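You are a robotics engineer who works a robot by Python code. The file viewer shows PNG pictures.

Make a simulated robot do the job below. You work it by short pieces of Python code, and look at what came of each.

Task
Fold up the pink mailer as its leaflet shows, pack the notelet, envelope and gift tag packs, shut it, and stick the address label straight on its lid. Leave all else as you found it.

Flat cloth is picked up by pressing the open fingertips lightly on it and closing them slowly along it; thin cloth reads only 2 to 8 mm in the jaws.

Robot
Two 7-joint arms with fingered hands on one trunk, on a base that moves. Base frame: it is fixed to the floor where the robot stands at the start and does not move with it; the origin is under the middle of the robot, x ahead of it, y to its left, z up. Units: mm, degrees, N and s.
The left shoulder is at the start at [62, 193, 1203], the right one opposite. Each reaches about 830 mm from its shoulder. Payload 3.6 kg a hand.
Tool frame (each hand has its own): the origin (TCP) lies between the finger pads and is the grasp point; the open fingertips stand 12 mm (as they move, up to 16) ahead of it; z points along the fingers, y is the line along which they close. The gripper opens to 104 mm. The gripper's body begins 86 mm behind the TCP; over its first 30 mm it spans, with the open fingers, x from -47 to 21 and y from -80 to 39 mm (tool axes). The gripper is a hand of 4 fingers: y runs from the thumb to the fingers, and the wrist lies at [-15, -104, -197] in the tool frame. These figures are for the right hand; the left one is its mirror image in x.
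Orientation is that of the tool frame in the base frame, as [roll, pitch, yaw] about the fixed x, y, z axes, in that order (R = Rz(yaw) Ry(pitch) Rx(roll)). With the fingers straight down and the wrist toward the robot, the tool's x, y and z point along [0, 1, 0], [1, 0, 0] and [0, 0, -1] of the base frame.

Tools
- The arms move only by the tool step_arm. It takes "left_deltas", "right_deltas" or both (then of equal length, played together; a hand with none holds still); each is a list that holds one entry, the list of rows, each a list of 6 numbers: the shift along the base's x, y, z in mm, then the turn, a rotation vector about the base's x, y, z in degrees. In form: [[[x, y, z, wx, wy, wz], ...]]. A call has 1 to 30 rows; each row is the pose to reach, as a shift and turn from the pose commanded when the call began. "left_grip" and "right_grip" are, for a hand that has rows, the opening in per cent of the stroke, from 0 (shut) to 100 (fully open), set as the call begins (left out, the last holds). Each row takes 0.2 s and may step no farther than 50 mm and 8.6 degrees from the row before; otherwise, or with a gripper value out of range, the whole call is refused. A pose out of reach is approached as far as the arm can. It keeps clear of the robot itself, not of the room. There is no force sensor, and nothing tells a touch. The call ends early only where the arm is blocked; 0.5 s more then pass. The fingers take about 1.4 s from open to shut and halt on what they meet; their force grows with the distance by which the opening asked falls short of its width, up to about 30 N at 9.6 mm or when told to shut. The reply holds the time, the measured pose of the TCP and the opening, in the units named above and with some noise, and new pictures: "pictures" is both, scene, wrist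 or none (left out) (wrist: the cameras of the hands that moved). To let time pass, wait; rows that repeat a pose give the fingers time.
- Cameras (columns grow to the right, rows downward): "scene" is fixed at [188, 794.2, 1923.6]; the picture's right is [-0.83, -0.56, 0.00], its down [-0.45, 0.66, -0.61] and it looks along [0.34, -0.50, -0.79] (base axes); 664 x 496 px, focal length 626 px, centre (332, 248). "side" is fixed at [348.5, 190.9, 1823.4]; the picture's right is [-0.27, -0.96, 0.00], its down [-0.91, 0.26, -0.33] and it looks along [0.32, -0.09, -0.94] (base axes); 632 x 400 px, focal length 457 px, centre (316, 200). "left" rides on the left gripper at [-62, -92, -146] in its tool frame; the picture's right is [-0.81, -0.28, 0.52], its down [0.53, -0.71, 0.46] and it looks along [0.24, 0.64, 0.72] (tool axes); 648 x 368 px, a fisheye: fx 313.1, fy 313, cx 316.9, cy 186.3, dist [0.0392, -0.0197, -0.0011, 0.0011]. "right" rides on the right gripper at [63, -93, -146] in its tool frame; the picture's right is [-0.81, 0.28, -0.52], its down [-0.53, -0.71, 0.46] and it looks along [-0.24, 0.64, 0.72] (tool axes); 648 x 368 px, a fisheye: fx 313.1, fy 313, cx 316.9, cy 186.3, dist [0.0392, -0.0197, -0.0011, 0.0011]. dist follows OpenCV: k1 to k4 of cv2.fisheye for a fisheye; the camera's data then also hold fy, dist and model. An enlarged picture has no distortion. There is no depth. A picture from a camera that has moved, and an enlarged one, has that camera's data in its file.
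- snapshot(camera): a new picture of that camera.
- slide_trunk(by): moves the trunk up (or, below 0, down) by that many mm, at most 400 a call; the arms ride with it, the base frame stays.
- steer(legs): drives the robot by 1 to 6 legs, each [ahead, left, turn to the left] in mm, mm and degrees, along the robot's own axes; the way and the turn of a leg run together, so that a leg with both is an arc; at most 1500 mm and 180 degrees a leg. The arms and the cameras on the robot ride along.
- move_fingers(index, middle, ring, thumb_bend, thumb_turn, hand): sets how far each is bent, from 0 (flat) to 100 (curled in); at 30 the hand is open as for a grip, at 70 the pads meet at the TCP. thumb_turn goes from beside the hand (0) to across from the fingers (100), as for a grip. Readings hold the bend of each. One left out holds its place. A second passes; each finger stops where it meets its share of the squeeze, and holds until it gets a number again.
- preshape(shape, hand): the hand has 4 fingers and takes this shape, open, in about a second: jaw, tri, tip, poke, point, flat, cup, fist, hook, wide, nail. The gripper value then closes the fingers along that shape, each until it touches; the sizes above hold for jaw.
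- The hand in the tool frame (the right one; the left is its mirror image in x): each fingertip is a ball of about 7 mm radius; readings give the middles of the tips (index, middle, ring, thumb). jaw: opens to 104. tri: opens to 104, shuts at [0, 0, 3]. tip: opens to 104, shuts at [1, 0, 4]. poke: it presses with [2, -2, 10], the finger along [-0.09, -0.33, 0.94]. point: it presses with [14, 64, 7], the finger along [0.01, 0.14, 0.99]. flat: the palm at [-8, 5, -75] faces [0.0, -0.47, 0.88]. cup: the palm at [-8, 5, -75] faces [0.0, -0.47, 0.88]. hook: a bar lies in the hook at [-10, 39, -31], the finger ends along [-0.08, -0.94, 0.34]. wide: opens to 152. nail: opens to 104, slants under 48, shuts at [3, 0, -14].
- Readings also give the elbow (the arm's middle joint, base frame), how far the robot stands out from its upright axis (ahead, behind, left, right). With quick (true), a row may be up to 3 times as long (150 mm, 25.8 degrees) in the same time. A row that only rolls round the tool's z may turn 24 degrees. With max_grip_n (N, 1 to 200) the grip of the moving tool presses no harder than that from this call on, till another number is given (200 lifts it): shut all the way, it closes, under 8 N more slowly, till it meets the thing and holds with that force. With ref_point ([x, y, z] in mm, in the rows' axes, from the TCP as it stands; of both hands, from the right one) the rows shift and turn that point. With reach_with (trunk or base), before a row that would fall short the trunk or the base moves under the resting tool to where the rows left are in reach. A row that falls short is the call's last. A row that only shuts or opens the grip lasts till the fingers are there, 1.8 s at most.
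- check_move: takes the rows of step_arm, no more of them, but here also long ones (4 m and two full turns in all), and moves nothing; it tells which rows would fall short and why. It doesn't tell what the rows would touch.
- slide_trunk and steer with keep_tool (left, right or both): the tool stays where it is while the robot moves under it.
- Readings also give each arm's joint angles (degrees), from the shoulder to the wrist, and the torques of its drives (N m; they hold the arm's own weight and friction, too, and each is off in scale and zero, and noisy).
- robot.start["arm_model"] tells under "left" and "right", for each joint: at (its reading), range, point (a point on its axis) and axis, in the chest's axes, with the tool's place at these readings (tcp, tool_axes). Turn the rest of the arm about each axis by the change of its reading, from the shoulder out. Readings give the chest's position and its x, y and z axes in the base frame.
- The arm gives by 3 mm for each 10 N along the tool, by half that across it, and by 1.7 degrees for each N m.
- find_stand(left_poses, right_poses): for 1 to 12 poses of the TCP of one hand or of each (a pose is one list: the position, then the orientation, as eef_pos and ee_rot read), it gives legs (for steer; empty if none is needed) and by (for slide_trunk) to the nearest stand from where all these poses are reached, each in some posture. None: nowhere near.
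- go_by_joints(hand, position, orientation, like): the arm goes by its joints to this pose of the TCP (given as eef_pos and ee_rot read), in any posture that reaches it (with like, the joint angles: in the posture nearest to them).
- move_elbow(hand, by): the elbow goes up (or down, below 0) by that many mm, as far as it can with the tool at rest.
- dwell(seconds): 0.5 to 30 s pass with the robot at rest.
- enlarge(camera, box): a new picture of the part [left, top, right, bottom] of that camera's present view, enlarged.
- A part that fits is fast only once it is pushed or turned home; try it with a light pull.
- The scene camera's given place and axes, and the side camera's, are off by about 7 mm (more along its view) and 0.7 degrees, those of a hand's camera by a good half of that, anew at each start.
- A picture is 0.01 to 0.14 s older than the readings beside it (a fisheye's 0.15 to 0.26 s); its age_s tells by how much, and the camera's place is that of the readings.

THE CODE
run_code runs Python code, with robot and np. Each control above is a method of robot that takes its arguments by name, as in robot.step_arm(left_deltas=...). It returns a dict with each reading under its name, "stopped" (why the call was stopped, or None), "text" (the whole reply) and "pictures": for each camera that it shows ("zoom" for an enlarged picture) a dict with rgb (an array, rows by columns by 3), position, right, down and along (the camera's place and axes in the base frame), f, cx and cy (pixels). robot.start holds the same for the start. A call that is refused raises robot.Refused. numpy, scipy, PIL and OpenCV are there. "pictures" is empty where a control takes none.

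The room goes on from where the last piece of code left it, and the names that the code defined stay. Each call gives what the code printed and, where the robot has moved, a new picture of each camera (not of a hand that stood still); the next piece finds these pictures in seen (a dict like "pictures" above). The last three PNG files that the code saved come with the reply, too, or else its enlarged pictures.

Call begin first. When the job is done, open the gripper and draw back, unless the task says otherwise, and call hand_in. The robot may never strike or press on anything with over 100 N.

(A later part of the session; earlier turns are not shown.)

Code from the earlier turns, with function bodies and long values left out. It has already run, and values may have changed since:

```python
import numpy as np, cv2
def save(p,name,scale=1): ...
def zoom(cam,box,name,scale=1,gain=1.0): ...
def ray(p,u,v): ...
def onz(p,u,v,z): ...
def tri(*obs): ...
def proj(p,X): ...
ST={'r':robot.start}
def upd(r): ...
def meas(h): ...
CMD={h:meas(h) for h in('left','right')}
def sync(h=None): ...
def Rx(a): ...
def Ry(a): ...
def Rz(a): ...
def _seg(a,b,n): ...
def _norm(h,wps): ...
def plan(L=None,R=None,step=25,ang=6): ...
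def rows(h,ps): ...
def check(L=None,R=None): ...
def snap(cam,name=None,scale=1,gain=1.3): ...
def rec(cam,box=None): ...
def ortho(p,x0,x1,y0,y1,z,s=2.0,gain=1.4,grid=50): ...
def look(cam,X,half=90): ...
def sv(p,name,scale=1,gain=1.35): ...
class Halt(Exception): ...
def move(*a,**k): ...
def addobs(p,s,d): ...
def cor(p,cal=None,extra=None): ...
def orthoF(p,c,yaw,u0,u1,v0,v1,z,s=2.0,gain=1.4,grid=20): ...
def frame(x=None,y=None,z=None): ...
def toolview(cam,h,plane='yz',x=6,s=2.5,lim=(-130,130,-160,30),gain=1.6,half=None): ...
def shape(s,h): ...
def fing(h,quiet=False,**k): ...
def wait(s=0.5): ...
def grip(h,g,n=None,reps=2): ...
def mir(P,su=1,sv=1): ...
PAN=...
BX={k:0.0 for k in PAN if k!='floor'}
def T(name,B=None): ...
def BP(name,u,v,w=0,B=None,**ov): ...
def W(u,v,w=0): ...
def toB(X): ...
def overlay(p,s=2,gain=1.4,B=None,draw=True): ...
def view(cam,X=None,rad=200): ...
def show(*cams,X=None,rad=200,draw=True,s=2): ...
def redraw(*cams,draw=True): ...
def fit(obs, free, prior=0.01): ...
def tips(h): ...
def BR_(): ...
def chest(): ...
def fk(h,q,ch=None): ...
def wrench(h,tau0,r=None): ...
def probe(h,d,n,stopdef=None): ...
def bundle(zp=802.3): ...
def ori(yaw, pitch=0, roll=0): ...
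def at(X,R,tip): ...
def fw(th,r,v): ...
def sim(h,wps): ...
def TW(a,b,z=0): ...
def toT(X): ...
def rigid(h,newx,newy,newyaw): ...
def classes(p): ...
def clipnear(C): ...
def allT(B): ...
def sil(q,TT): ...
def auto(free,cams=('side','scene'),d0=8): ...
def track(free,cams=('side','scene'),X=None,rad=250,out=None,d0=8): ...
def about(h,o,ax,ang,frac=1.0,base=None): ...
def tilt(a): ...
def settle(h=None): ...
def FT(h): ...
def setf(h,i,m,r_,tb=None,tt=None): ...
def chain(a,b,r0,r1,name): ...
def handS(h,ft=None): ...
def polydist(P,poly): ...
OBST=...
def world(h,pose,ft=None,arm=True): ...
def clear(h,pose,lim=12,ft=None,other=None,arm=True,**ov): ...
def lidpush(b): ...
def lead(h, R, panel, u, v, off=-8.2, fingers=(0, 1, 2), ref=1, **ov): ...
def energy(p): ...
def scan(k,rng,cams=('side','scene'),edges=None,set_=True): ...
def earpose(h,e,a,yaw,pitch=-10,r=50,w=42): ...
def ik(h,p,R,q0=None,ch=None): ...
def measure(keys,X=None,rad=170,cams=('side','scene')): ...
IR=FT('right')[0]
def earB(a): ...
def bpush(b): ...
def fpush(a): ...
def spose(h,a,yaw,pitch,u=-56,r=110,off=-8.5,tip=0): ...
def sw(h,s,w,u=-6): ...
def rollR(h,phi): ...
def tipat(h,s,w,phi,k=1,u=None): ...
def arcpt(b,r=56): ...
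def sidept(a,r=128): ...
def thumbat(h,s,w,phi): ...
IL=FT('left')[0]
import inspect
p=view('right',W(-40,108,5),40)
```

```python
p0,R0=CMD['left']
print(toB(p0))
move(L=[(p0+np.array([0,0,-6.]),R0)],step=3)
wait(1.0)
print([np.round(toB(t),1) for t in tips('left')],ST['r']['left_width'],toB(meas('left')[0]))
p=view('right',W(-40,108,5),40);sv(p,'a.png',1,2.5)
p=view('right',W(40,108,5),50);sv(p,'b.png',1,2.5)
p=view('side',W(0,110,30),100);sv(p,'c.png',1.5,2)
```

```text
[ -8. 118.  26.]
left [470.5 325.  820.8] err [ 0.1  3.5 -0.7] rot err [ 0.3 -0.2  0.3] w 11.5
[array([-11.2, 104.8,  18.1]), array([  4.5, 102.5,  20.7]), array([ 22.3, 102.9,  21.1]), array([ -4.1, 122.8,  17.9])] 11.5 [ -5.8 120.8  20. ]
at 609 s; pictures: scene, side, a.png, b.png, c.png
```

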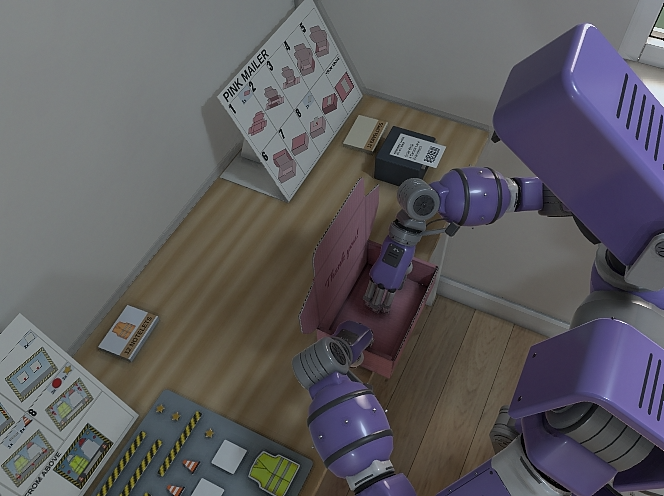

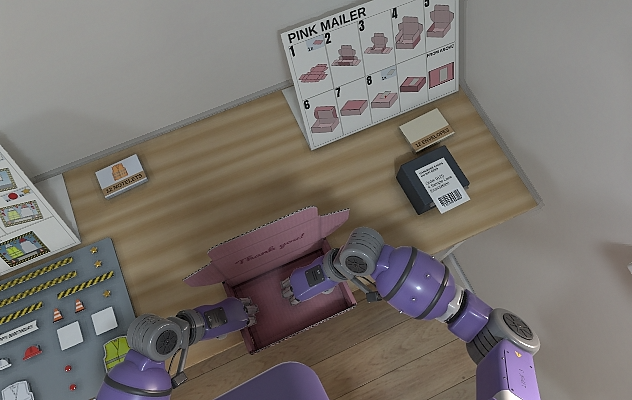

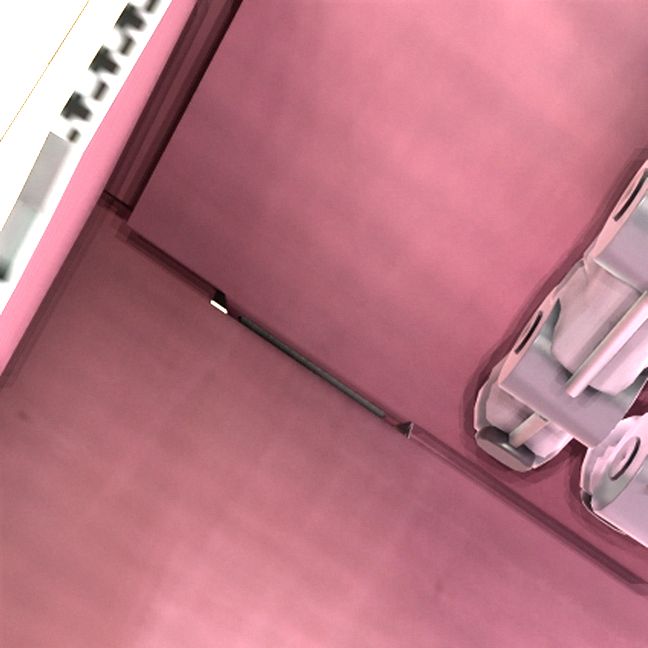

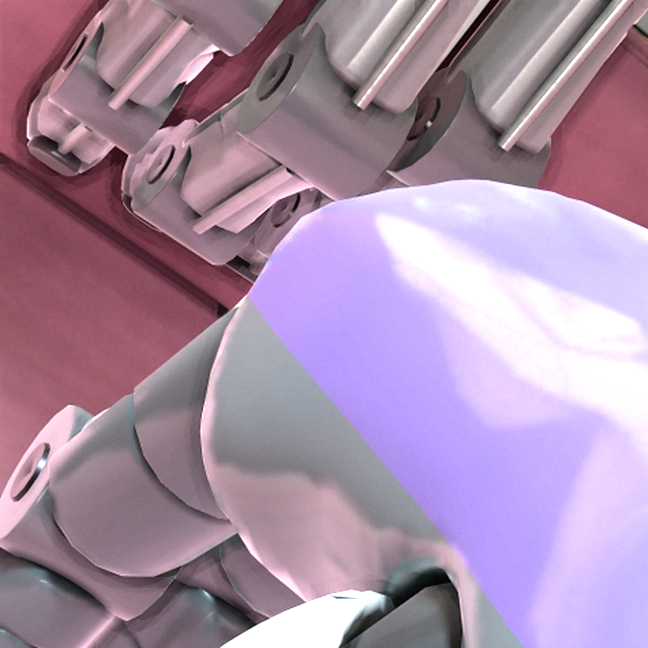

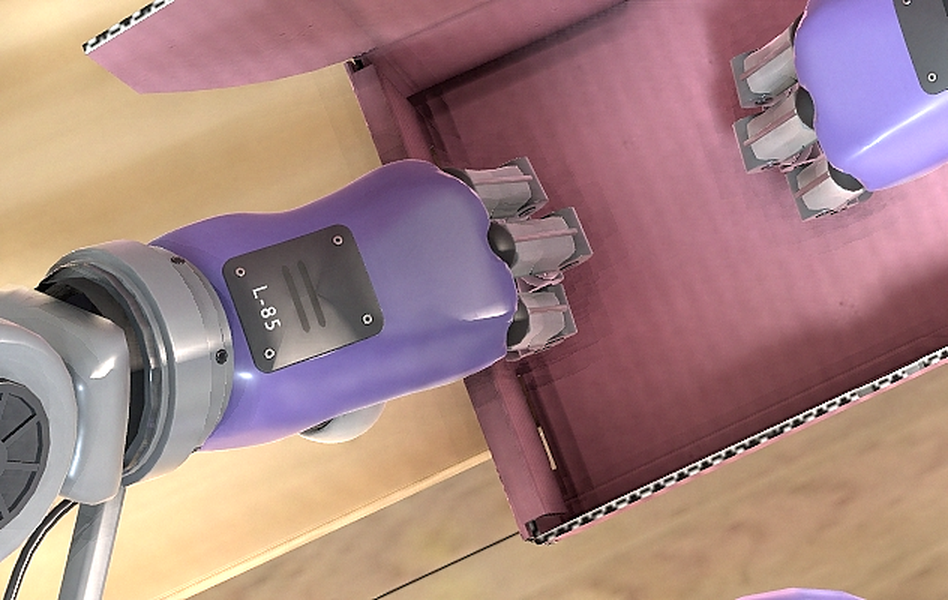

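```python
grip('left',35,200,reps=6)
p=view('right',W(-40,108,5),40);sv(p,'a.png',1,2.5)
p0,R0=CMD['left']
move(L=[(p0+np.array([0,0,80.]),R0)],step=15)
wait(0.5)
p=view('right',W(0,108,25),100);sv(p,'b.png',1,2.2)
p=view('side',W(0,0,30),160);sv(p,'c.png',1.5,2)
```

```text
left w 36.5 [56.0, 56.0, 56.0, 56.0, 100.0] [[-7.1, 25.9, 4.1], [10.9, 24.7, 4.0], [26.9, 26.4, 0.3], [-0.5, -26.8, 3.7]] 
left [470.7 320.5 899.8] err [ 0.3 -1.  -1.7] rot err [ 0.  -0.2  0.1] w 36.5
at 613 s; pictures: scene, left, side, a.png, b.png, c.png
```

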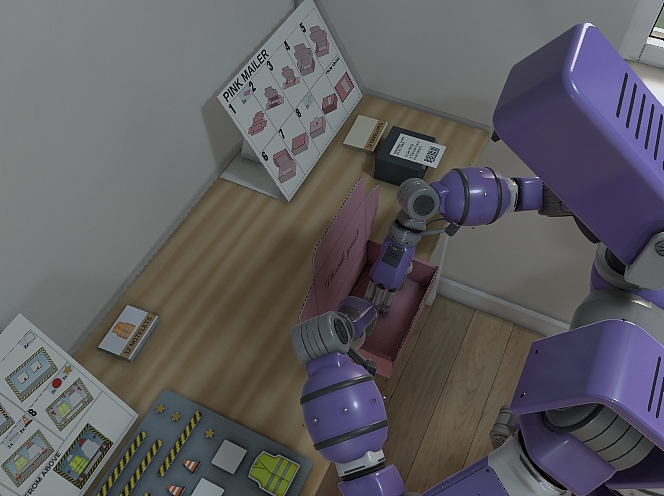

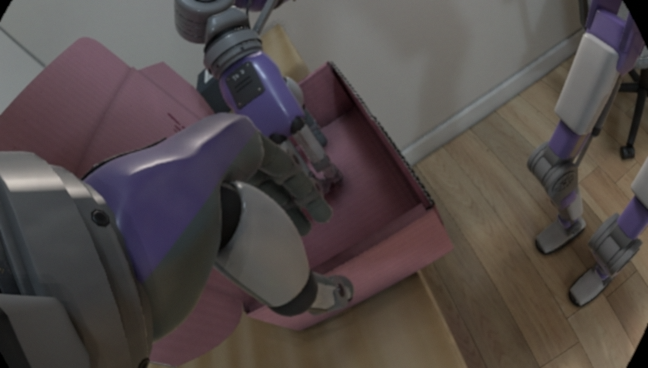

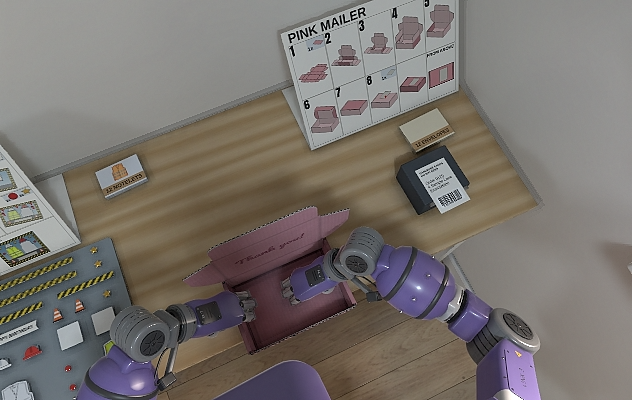

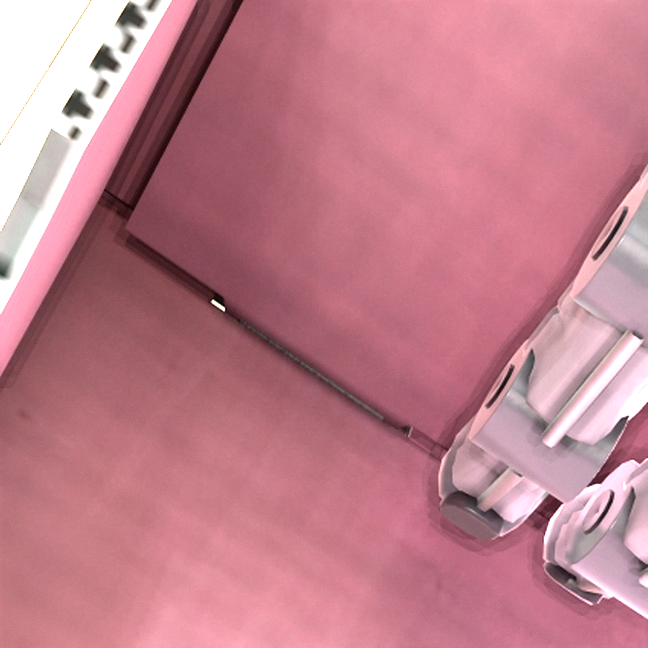

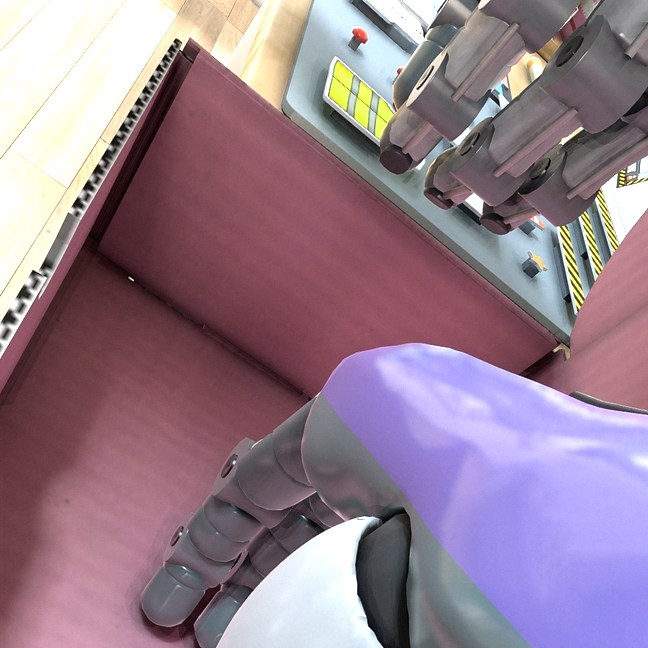

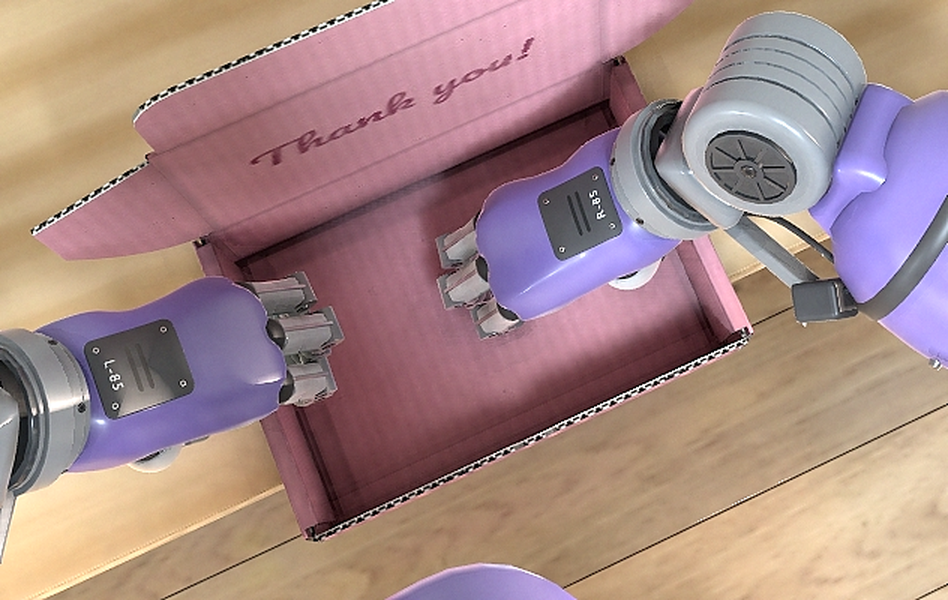

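```python
BX.update(brL=90,inL=90,eFL=90,eBL=90)
p0,R0=CMD['right']
move(R=[(p0+np.array([0,0,25.]),R0)],step=8)
move(R=[(W(-20,-70,115),R0)],L=[(W(-30,150,125),CMD['left'][1])],step=20)
for k in ('flL','tuck','lid','F','B'): print(k,np.round(PAN[k][3],1).tolist())
print(IL,IR,OBST)
show('side','scene',X=W(0,0,100),rad=230)
```

```text
right [491.8 156.1 826. ] err [-0.2  0.2 -0.5] rot err [-0.   0.1 -0. ] w 49.9
left [444.7 349.5 925. ] err [ 0.6 -0.5 -1.5] rot err [-0.1 -0.1  0.1] w 36.5
right [484.9 134.9 917.1] err [-0.2  1.2  0.6] rot err [-0.   0.2 -0. ] w 50.0
flL [[149.5, 107.0], [152.0, 118.0], [158.0, 128.0], [168.0, 139.0], [190.0, 156.0], [213.0, 169.0], [267.5, 169.0], [290.0, 107.0]]
tuck [[296.5, 102.5], [342.0, 102.5], [356.0, 97.0], [362.0, 83.0], [362.0, -83.0], [356.0, -97.0], [342.0, -102.5], [296.5, -102.5]]
lid [[147.5, 107.0], [296.5, 107.0], [296.5, -107.0], [147.5, -107.0]]
F [[-76.0, 115.0], [-147.5, 115.0], [-147.5, 10.0], [-137.0, 0.0], [-147.5, -10.0], [-147.5, -115.0], [-76.0, -115.0]]
B [[76.0, 115.0], [147.5, 115.0], [147.5, -115.0], [76.0, -115.0]]
[-11.7  97.  -25.1] [ 12.4  94.8 -24. ] {'dispenser': ((np.float64(541.291918970627), np.float64(689.6406432038636)), (np.float64(-339.72161640285987), np.float64(-215.28212228553156)), (np.float64(797.67323336038), np.float64(877.2094120697294))), 'mat': ((490, 812), (450, 790), (800, 822)), 'table': ((np.float64(477.6206827022457), 1030), (-490, 1600), (770, 800.3))}
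at 617 s; pictures: scene, right, left, side, a.png, b.png
```

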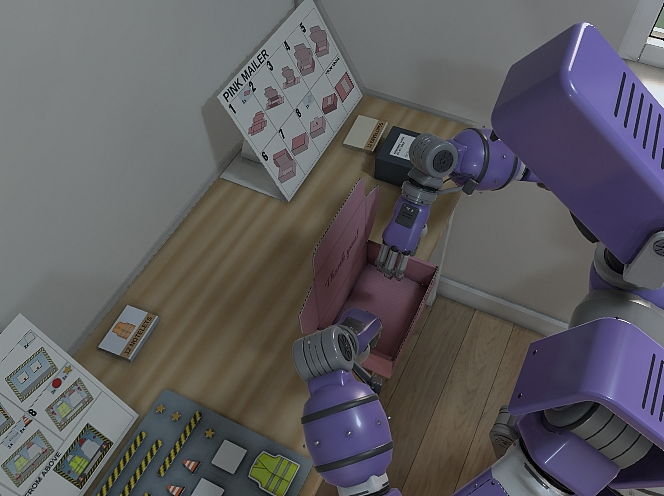

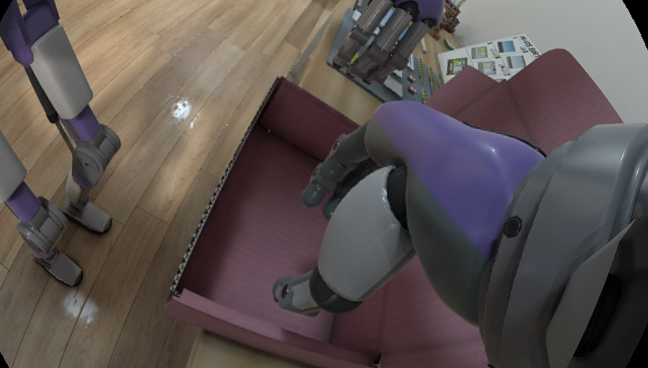

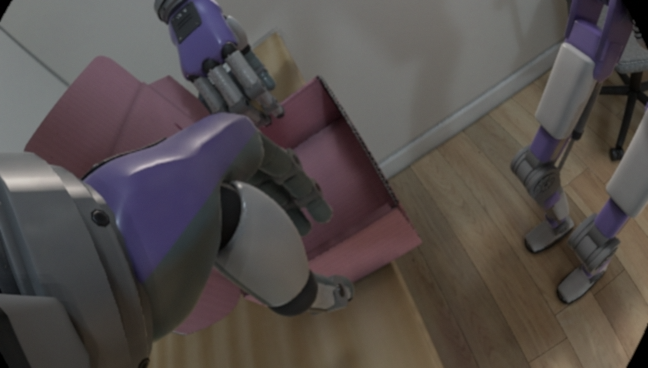

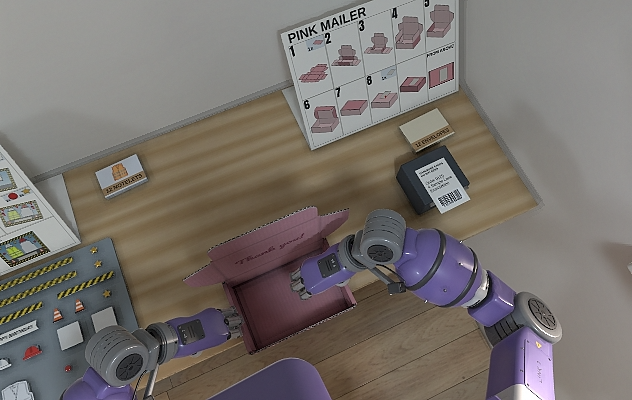

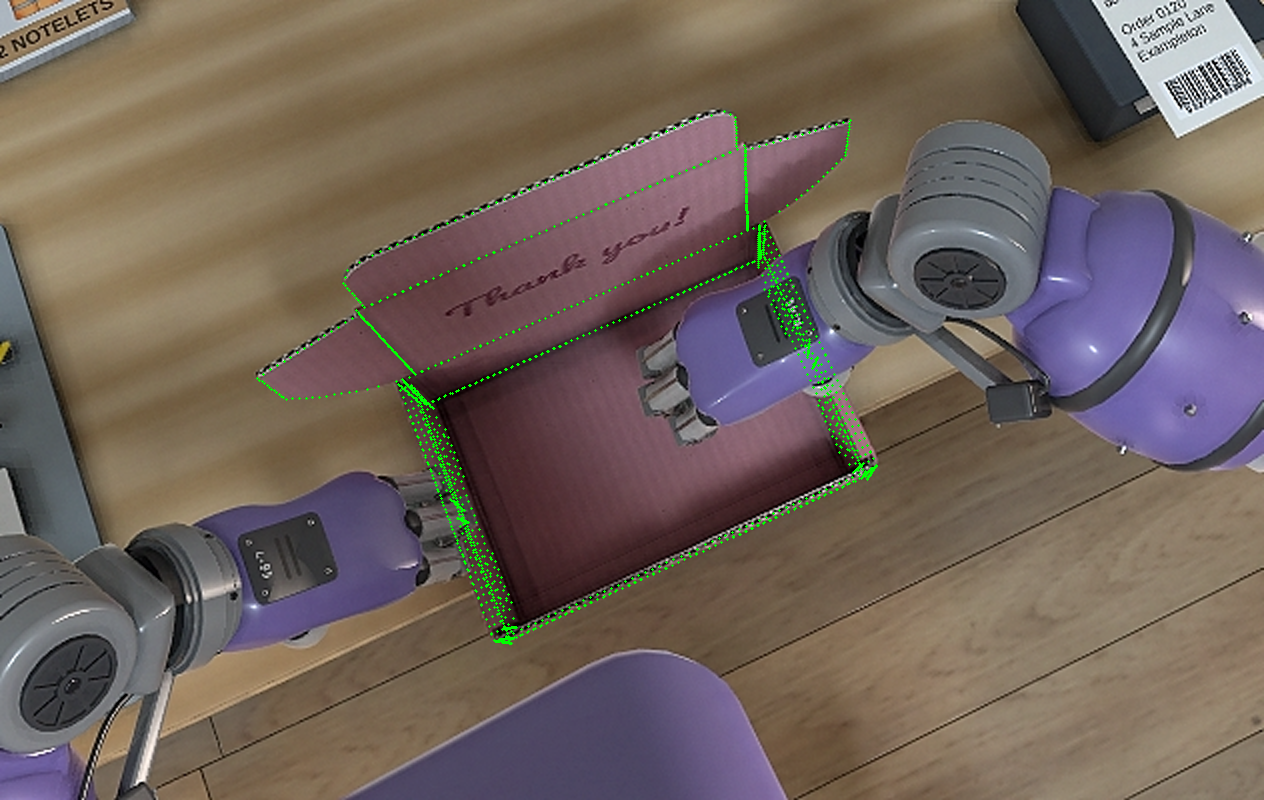

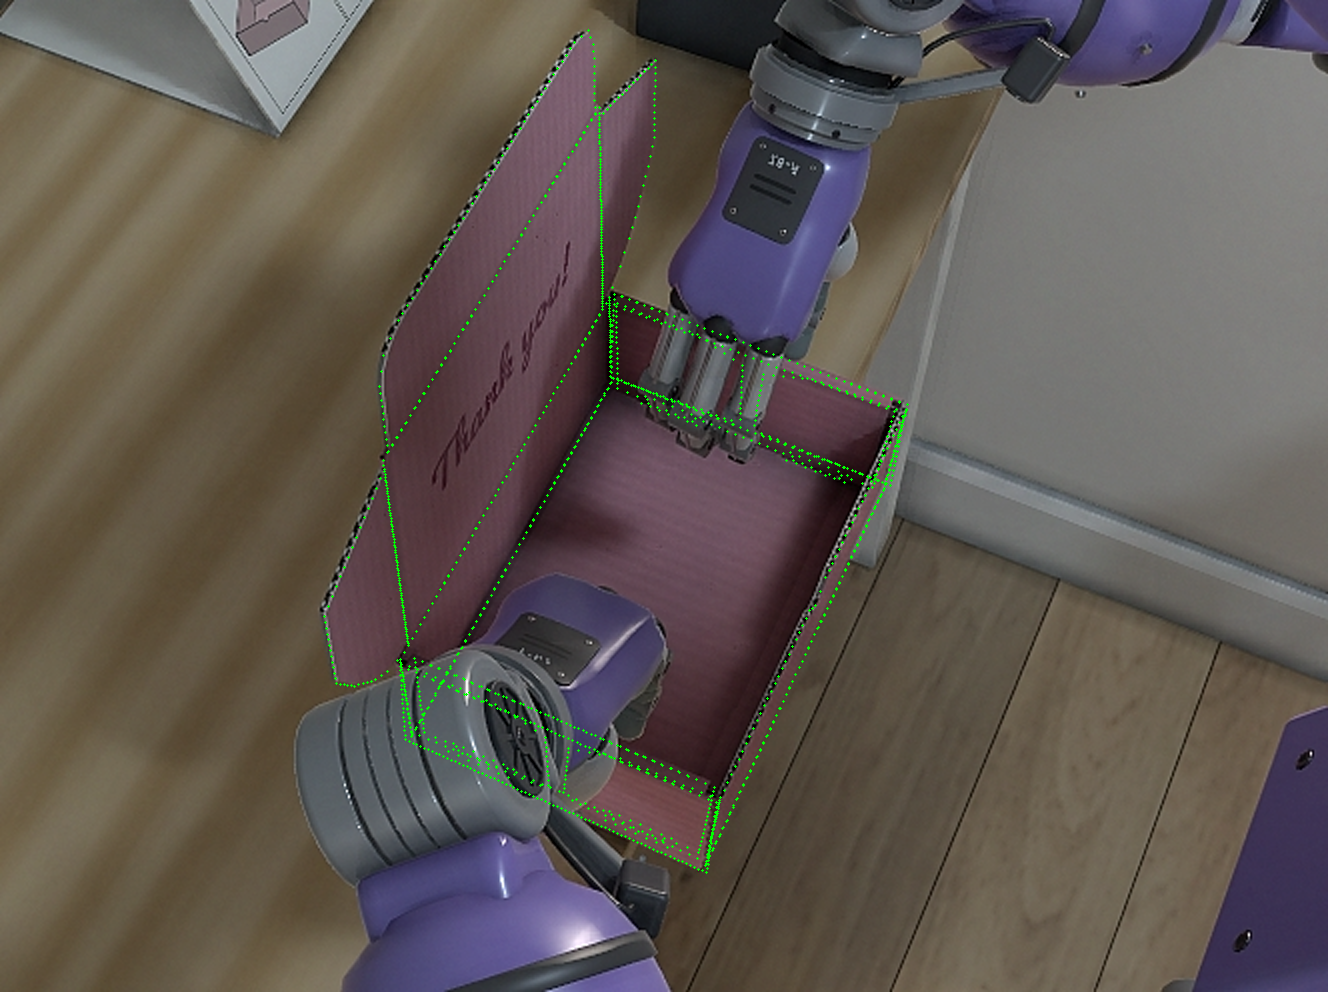

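```python
move(L=[(W(-50,170,150),ori(-70,0))],R=[(W(-50,-150,150),ori(70,0))],step=25)
fing('left',quiet=True,index=0,middle=100,ring=100,thumb_bend=0,thumb_turn=0)
setf('right',0,100,100,0,0);settle('left')
print(FT('left'),FT('right'))
def pushpose(h,u,w=20,v=70,yaw=50,pitch=5):
    s=1 if h=='left' else -1
    return at(W(u,s*v,w),ori(-s*yaw,pitch),FT(h)[0])
for h in('left','right'):
    o='left' if h=='right' else 'right'
    for u,w in((-110,110),(-110,20),(-85,20)):
        clear(h,pushpose(h,u,w),lim=20,other=pushpose(o,u,w))
    bx=W(55,0,0);clear(h,pushpose(h,-30),lim=20,x=bx[0],y=bx[1])
    sim(h,[pushpose(h,-110,110),pushpose(h,-110,20),pushpose(h,-30,20)])
```

```text
left [421.4 365.6 951.4] err [-0.  -1.4 -0.1] rot err [-0.1 -0.2 -0.1] w 36.5
right [465.6  50.2 951.6] err [-1.1 -0.   0.1] rot err [ 0.1 -0.   0.2] w 50.0
right [0.0, 100.0, 100.0, 0.0, 2.0] [[11.8, 96.5, -25.0], [-10.4, -7.0, -58.3], [-24.7, -10.3, -62.8], [107.1, -45.7, -89.9]]
left [0.0, 100.0, 100.0, 0.0, 6.0] [[-11.6, 96.5, -24.5], [10.7, -7.2, -57.5], [24.5, -8.7, -63.3], [-107.0, -46.7, -90.4]]
[[ -11.6   96.5  -24.5]
 [  10.7   -7.2  -57.5]
 [  24.5   -8.7  -63.3]
 [-107.   -46.7  -90.4]] [[ 11.8  96.5 -25. ]
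 [-10.4  -7.  -58.3]
 [-24.7 -10.3 -62.8]
 [107.1 -45.7 -89.9]]
IK 31 
free
F:index3 0 | F:index2 6 | floor:index3 14 | F:index1 16
F:index3 0 | F:index2 6 | floor:index3 14 | table:index3 14 | F:index1 16
[ 15.  25. -14. 144.  41. -99. -10.] 31.4 elbow [ 75.8 520.3 940.9] wrist [ 301.   415.8 1089.9]
[ -2.  26. -18. 139.  25. -75. -17.] 0.0 elbow [ -5.9 514.2 958.4] wrist [ 256.1  402.9 1011.1]
[ 14.  23. -18. 128.  31. -80. -19.] 0.0 elbow [ 72.1 509.3 936.9] wrist [ 335.3  414.2 1011.1]
IK 15 
free
F:index3 0 | F:index2 6 | floor:index3 14 | F:index1 16
F:index3 0 | F:index2 6 | floor:index3 14 | table:index3 14 | F:index1 16
[ 61.  92. -77. 144.  57. -35.   9.] 14.6 elbow [ 213.9 -290.9 1218. ] wrist [ 339.8  -62.  1093.3]
[ 48.  82. -79. 136.  26. -32.  26.] 0.0 elbow [ 232.6 -279.9 1163.5] wrist [ 321.   -50.5 1010.6]
[ 59.  74. -78. 124.  48. -35.  10.] 0.0 elbow [ 267.6 -262.  1139.5] wrist [ 400.1  -39.2 1010.6]
at 625 s; pictures: scene, right, left, side
```

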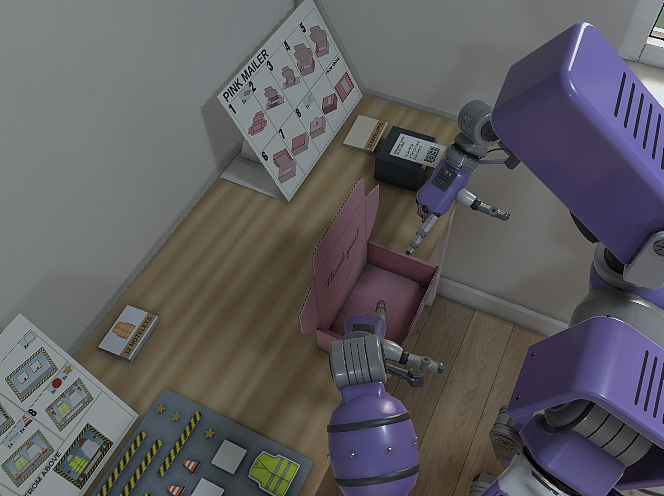

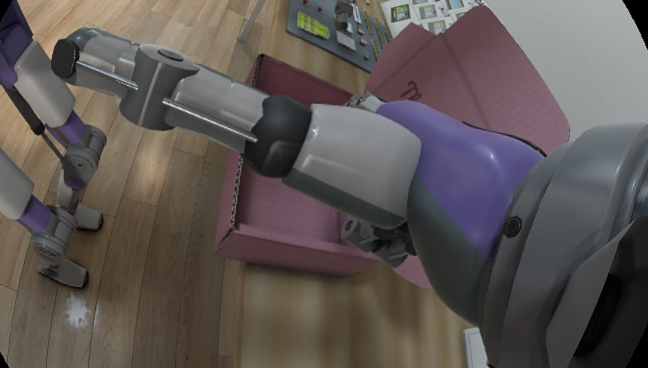

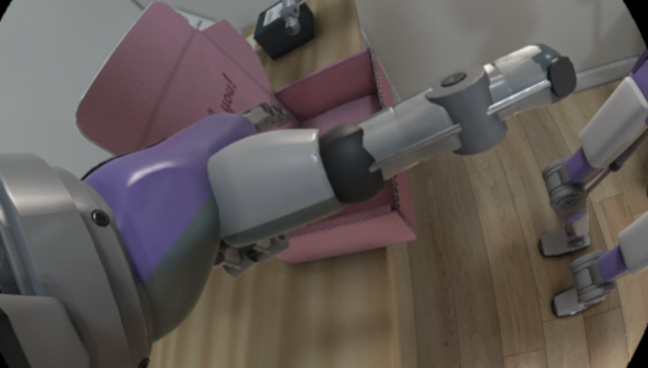

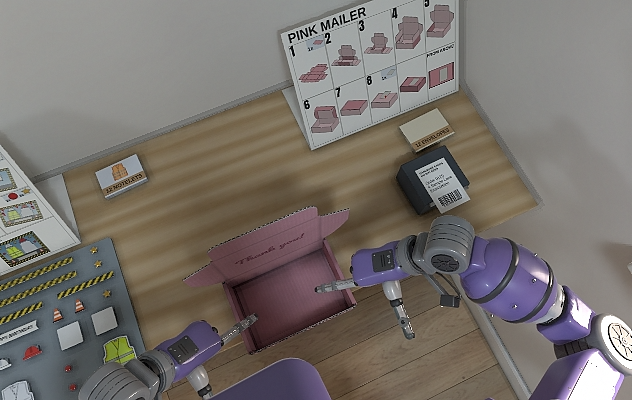

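```python
print(ST['r']['right_elbow'],ST['r']['left_elbow'])
r=upd(robot.steer(legs=[[-70,40,0]],keep_tool='both'));print(r['stopped'],r['robot x, y, heading'],r['right_elbow'],r['left_elbow'],r['chest position']);sync()
for h in('left','right'):
    print(h,toB(tips(h)[0]))
    sim(h,[pushpose(h,-110,100,yaw=55),pushpose(h,-110,20,yaw=55),pushpose(h,-30,20,yaw=55)])
    clear(h,pushpose(h,-85,yaw=55),lim=20)
```

```text
[248.4, -243.2, 1077.9] [179.8, 639.0, 1041.9]
None [-3.2, 230.9, 7.5] [213.0, -189.3, 1070.7] [171.2, 624.3, 1032.1] [33.7, 233.9, 1236.0]
left [-30.   73.7 174.5]
[ 38.  38. -39. 136.  41. -84.   6.] 0.0 elbow [ 91.1 616.  986.8] wrist [ 269.1  412.8 1091.1]
[ 31.  38. -43. 126.  34. -70.  -0.] 0.0 elbow [ 60.2 610.3 976.4] wrist [ 269.   412.8 1011.1]
[ 42.  33. -42. 111.  42. -70.  -8.] 0.0 elbow [115.2 592.7 977.6] wrist [ 348.2  424.1 1011.1]
F:index3 0 | F:index2 5 | floor:index3 14 | F:index1 14 | SL:middle1 18 | F:middle1 20
right [-30.9 -55.4 175.6]
[  8.  53.   5. 129.  69. -75. -27.] 0.0 elbow [  92.7 -204.8 1040.4] wrist [ 336.2  -56.4 1090.7]
[  6.  47.  -2. 120.  62. -67. -36.] 0.0 elbow [  76.6 -184.5 1015.5] wrist [ 336.2  -56.4 1010.7]
[ 25.  42. -10. 105.  62. -72. -40.] 0.0 elbow [ 146.4 -150.8  993.9] wrist [ 415.4  -45.  1010.7]
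F:index3 0 | F:index2 5 | floor:index3 14 | F:index1 14 | SR:middle1 18 | F:middle1 19
at 628 s; pictures: scene, side
```

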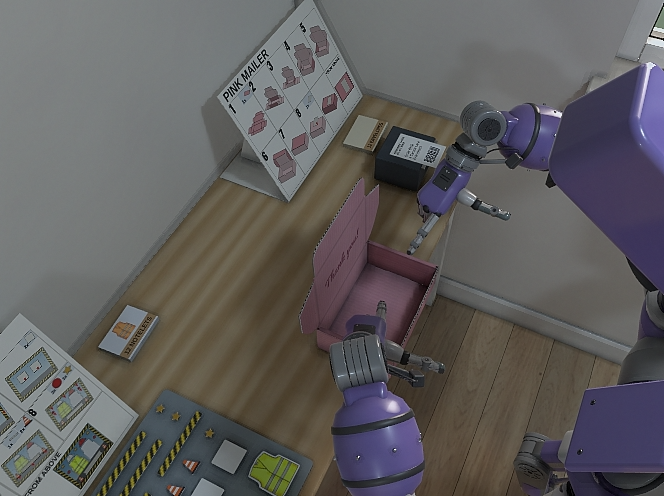

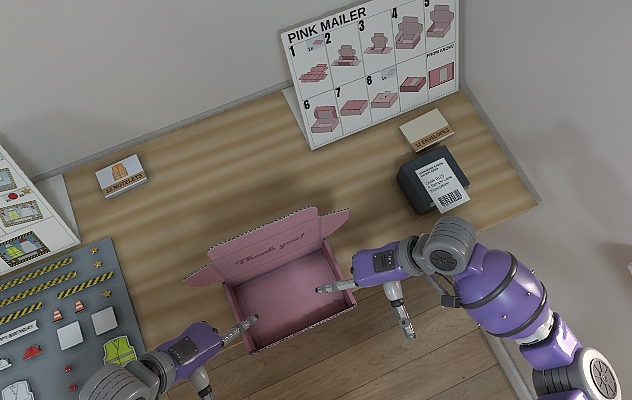

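```python
PP=lambda h,u,w: pushpose(h,u,w,yaw=55)
move(L=[PP('left',-112,120),PP('left',-112,20),PP('left',-92,20)],R=[PP('right',-112,120),PP('right',-112,20),PP('right',-92,20)],step=20)
move(L=[PP('left',-30,20)],R=[PP('right',-30,20)],step=5)
move(L=[PP('left',-55,22),PP('left',-60,130)],R=[PP('right',-55,22),PP('right',-60,130)],step=20)
bx=W(55,0,0);BX.update(x=float(bx[0]),y=float(bx[1]))
track(['lid'],X=W(0,0,100),rad=240,d0=4)
```

```text
left [334.6 342.5 803.5] err [-0.7  0.8 -2. ] rot err [ 0.1  0.1 -0.3] w 168.4
right [378.8  30.8 804.1] err [-1.1  0.3 -0.9] rot err [-0.  0. -0.] w 168.3
left [396.5 351.1 803.7] err [-0.2  0.6 -1.8] rot err [ 0.1 -0.1 -0.3] w 168.4
right [440.1  38.6 804.4] err [-1.2 -0.6 -0.6] rot err [ 0.1 -0.  -0. ] w 168.9
left [369.7 345.7 914.5] err [ 2.7 -0.6 -1. ] rot err [ 0.1 -0.1 -0.1] w 168.5
right [411.1  35.7 916.9] err [ 0.1 -0.1  0.4] rot err [ 0.  -0.1 -0. ] w 168.6
auto {'x': 549.4, 'y': 212.6, 'yaw': 8.0, 'lid': 0.7} 856 T [574.6 129.7]
at 636 s; pictures: scene, right, left, side, a.png, b.png
```

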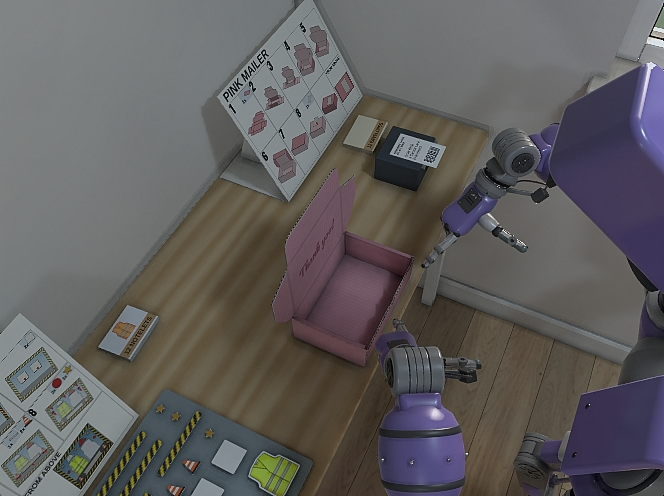

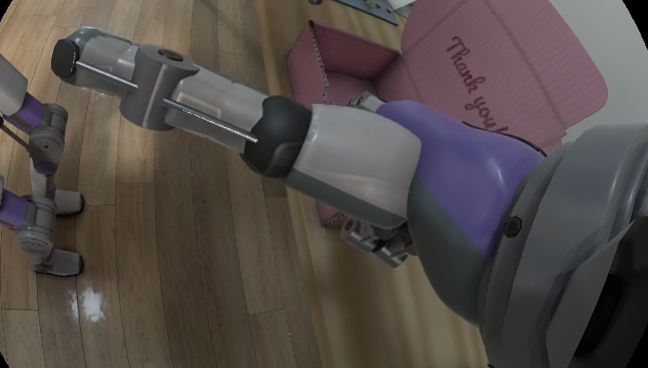

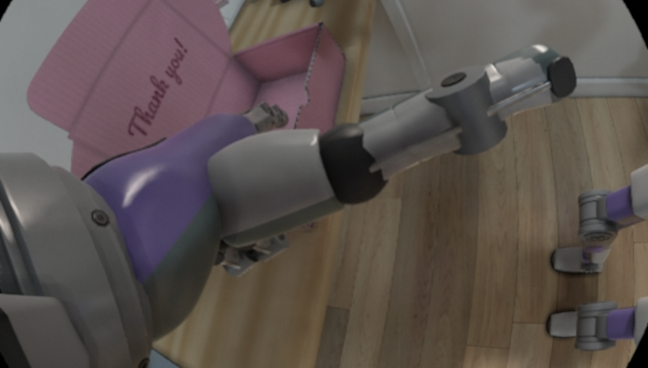

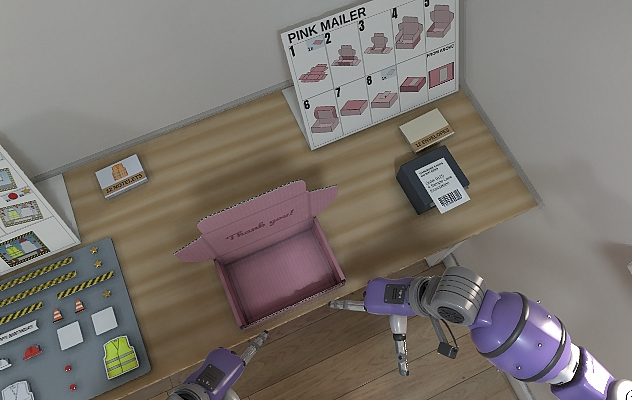

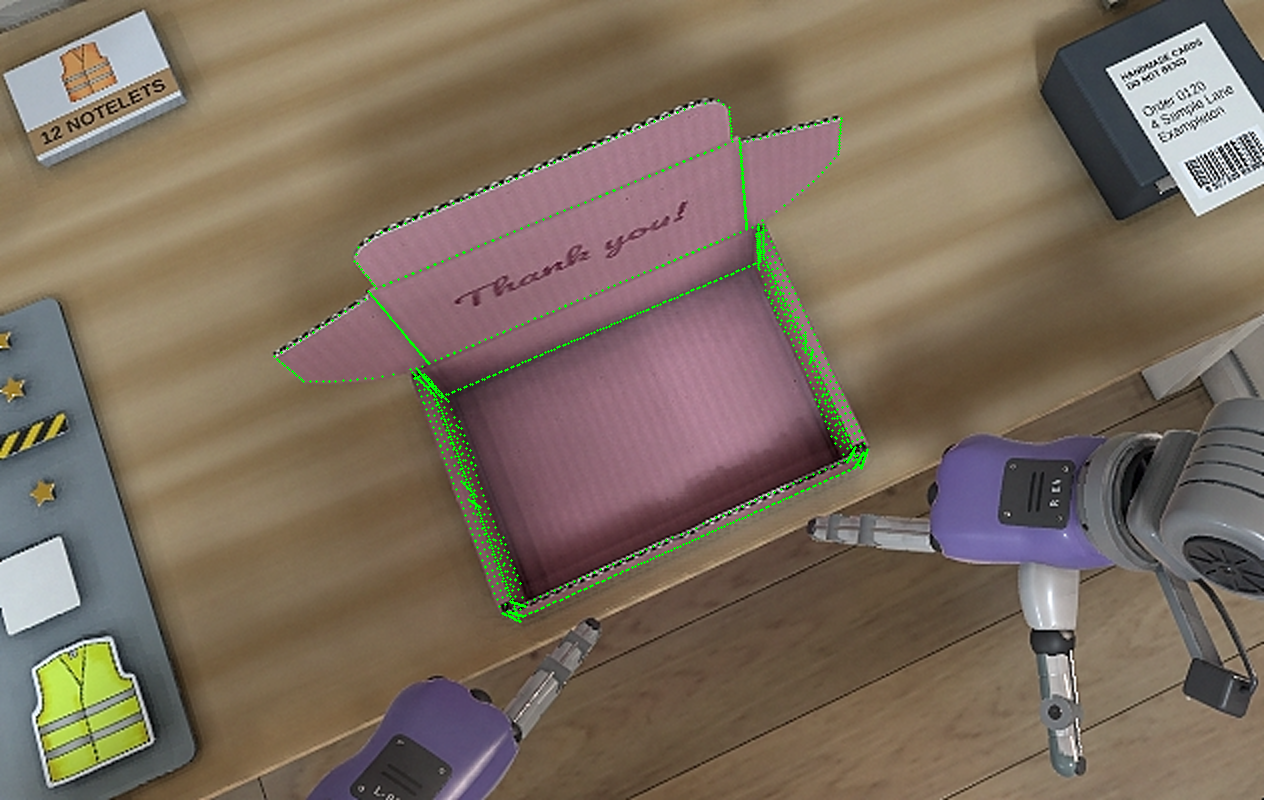

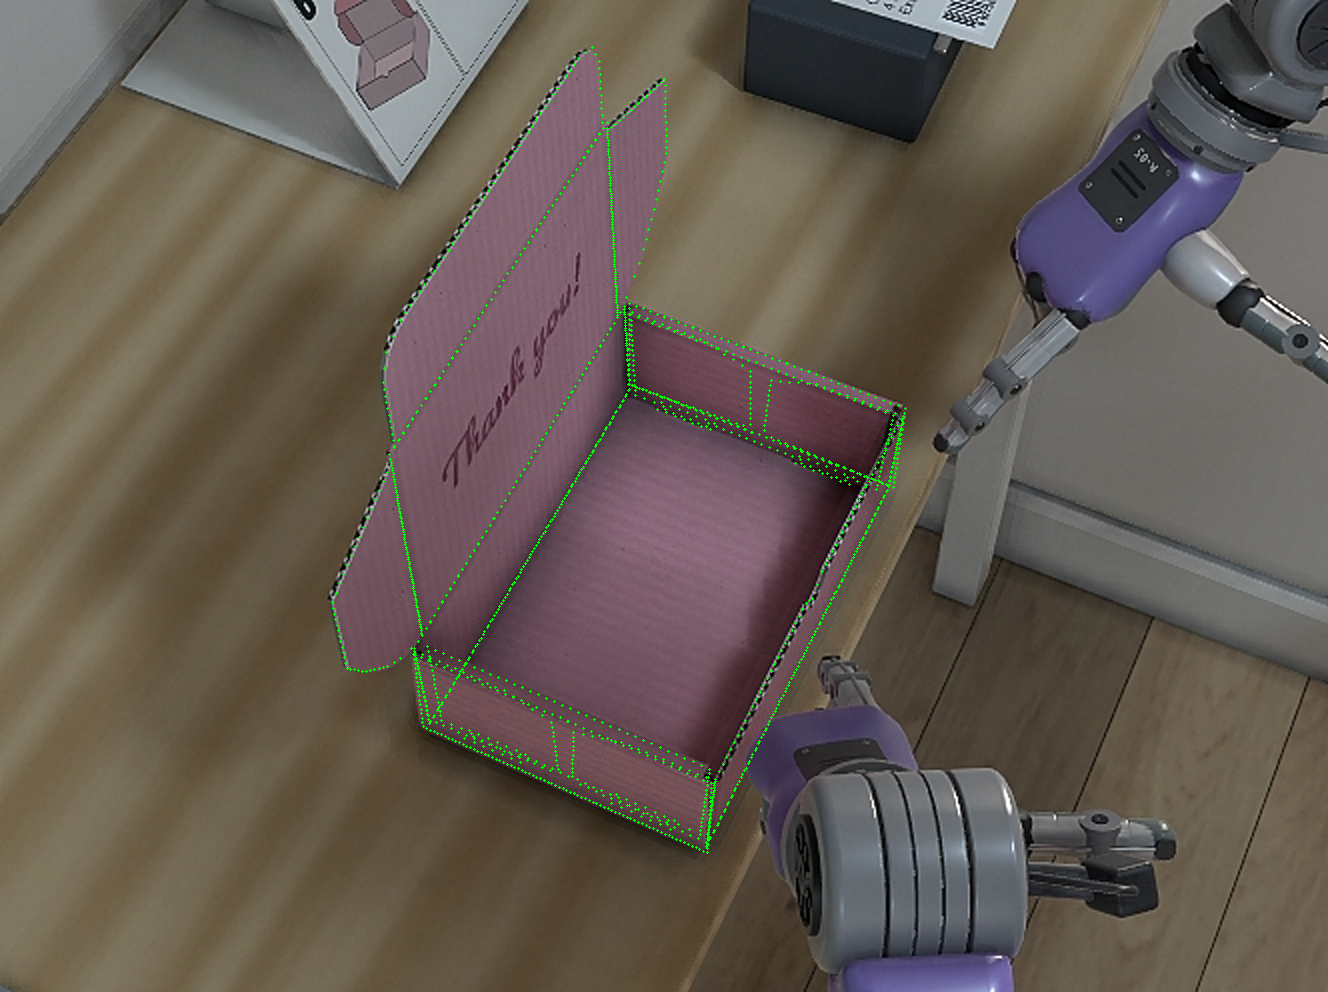

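```python
shape('jaw','left');shape('jaw','right')
N0=np.array([895,520,810.]);E0=np.array([806,-229,808.])
VN={c:view(c,N0,80) for c in('side','scene')};VE={c:view(c,E0,85) for c in('side','scene')}
sv(VN['side'],'a.png',2,1.4);sv(VN['scene'],'b.png',2,1.6)
print(VN['side']['rgb'].shape,VN['scene']['rgb'].shape)
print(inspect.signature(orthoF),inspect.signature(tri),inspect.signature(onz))
```

```text
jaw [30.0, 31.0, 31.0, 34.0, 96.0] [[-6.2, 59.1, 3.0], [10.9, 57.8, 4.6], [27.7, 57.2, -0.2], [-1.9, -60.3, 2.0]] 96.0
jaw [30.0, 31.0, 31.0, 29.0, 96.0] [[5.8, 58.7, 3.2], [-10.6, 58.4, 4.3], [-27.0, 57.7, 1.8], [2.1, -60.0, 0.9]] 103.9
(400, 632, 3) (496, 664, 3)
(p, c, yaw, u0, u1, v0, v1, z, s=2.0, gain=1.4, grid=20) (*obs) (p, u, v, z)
at 638 s; pictures: scene, right, left, side, a.png, b.png
```

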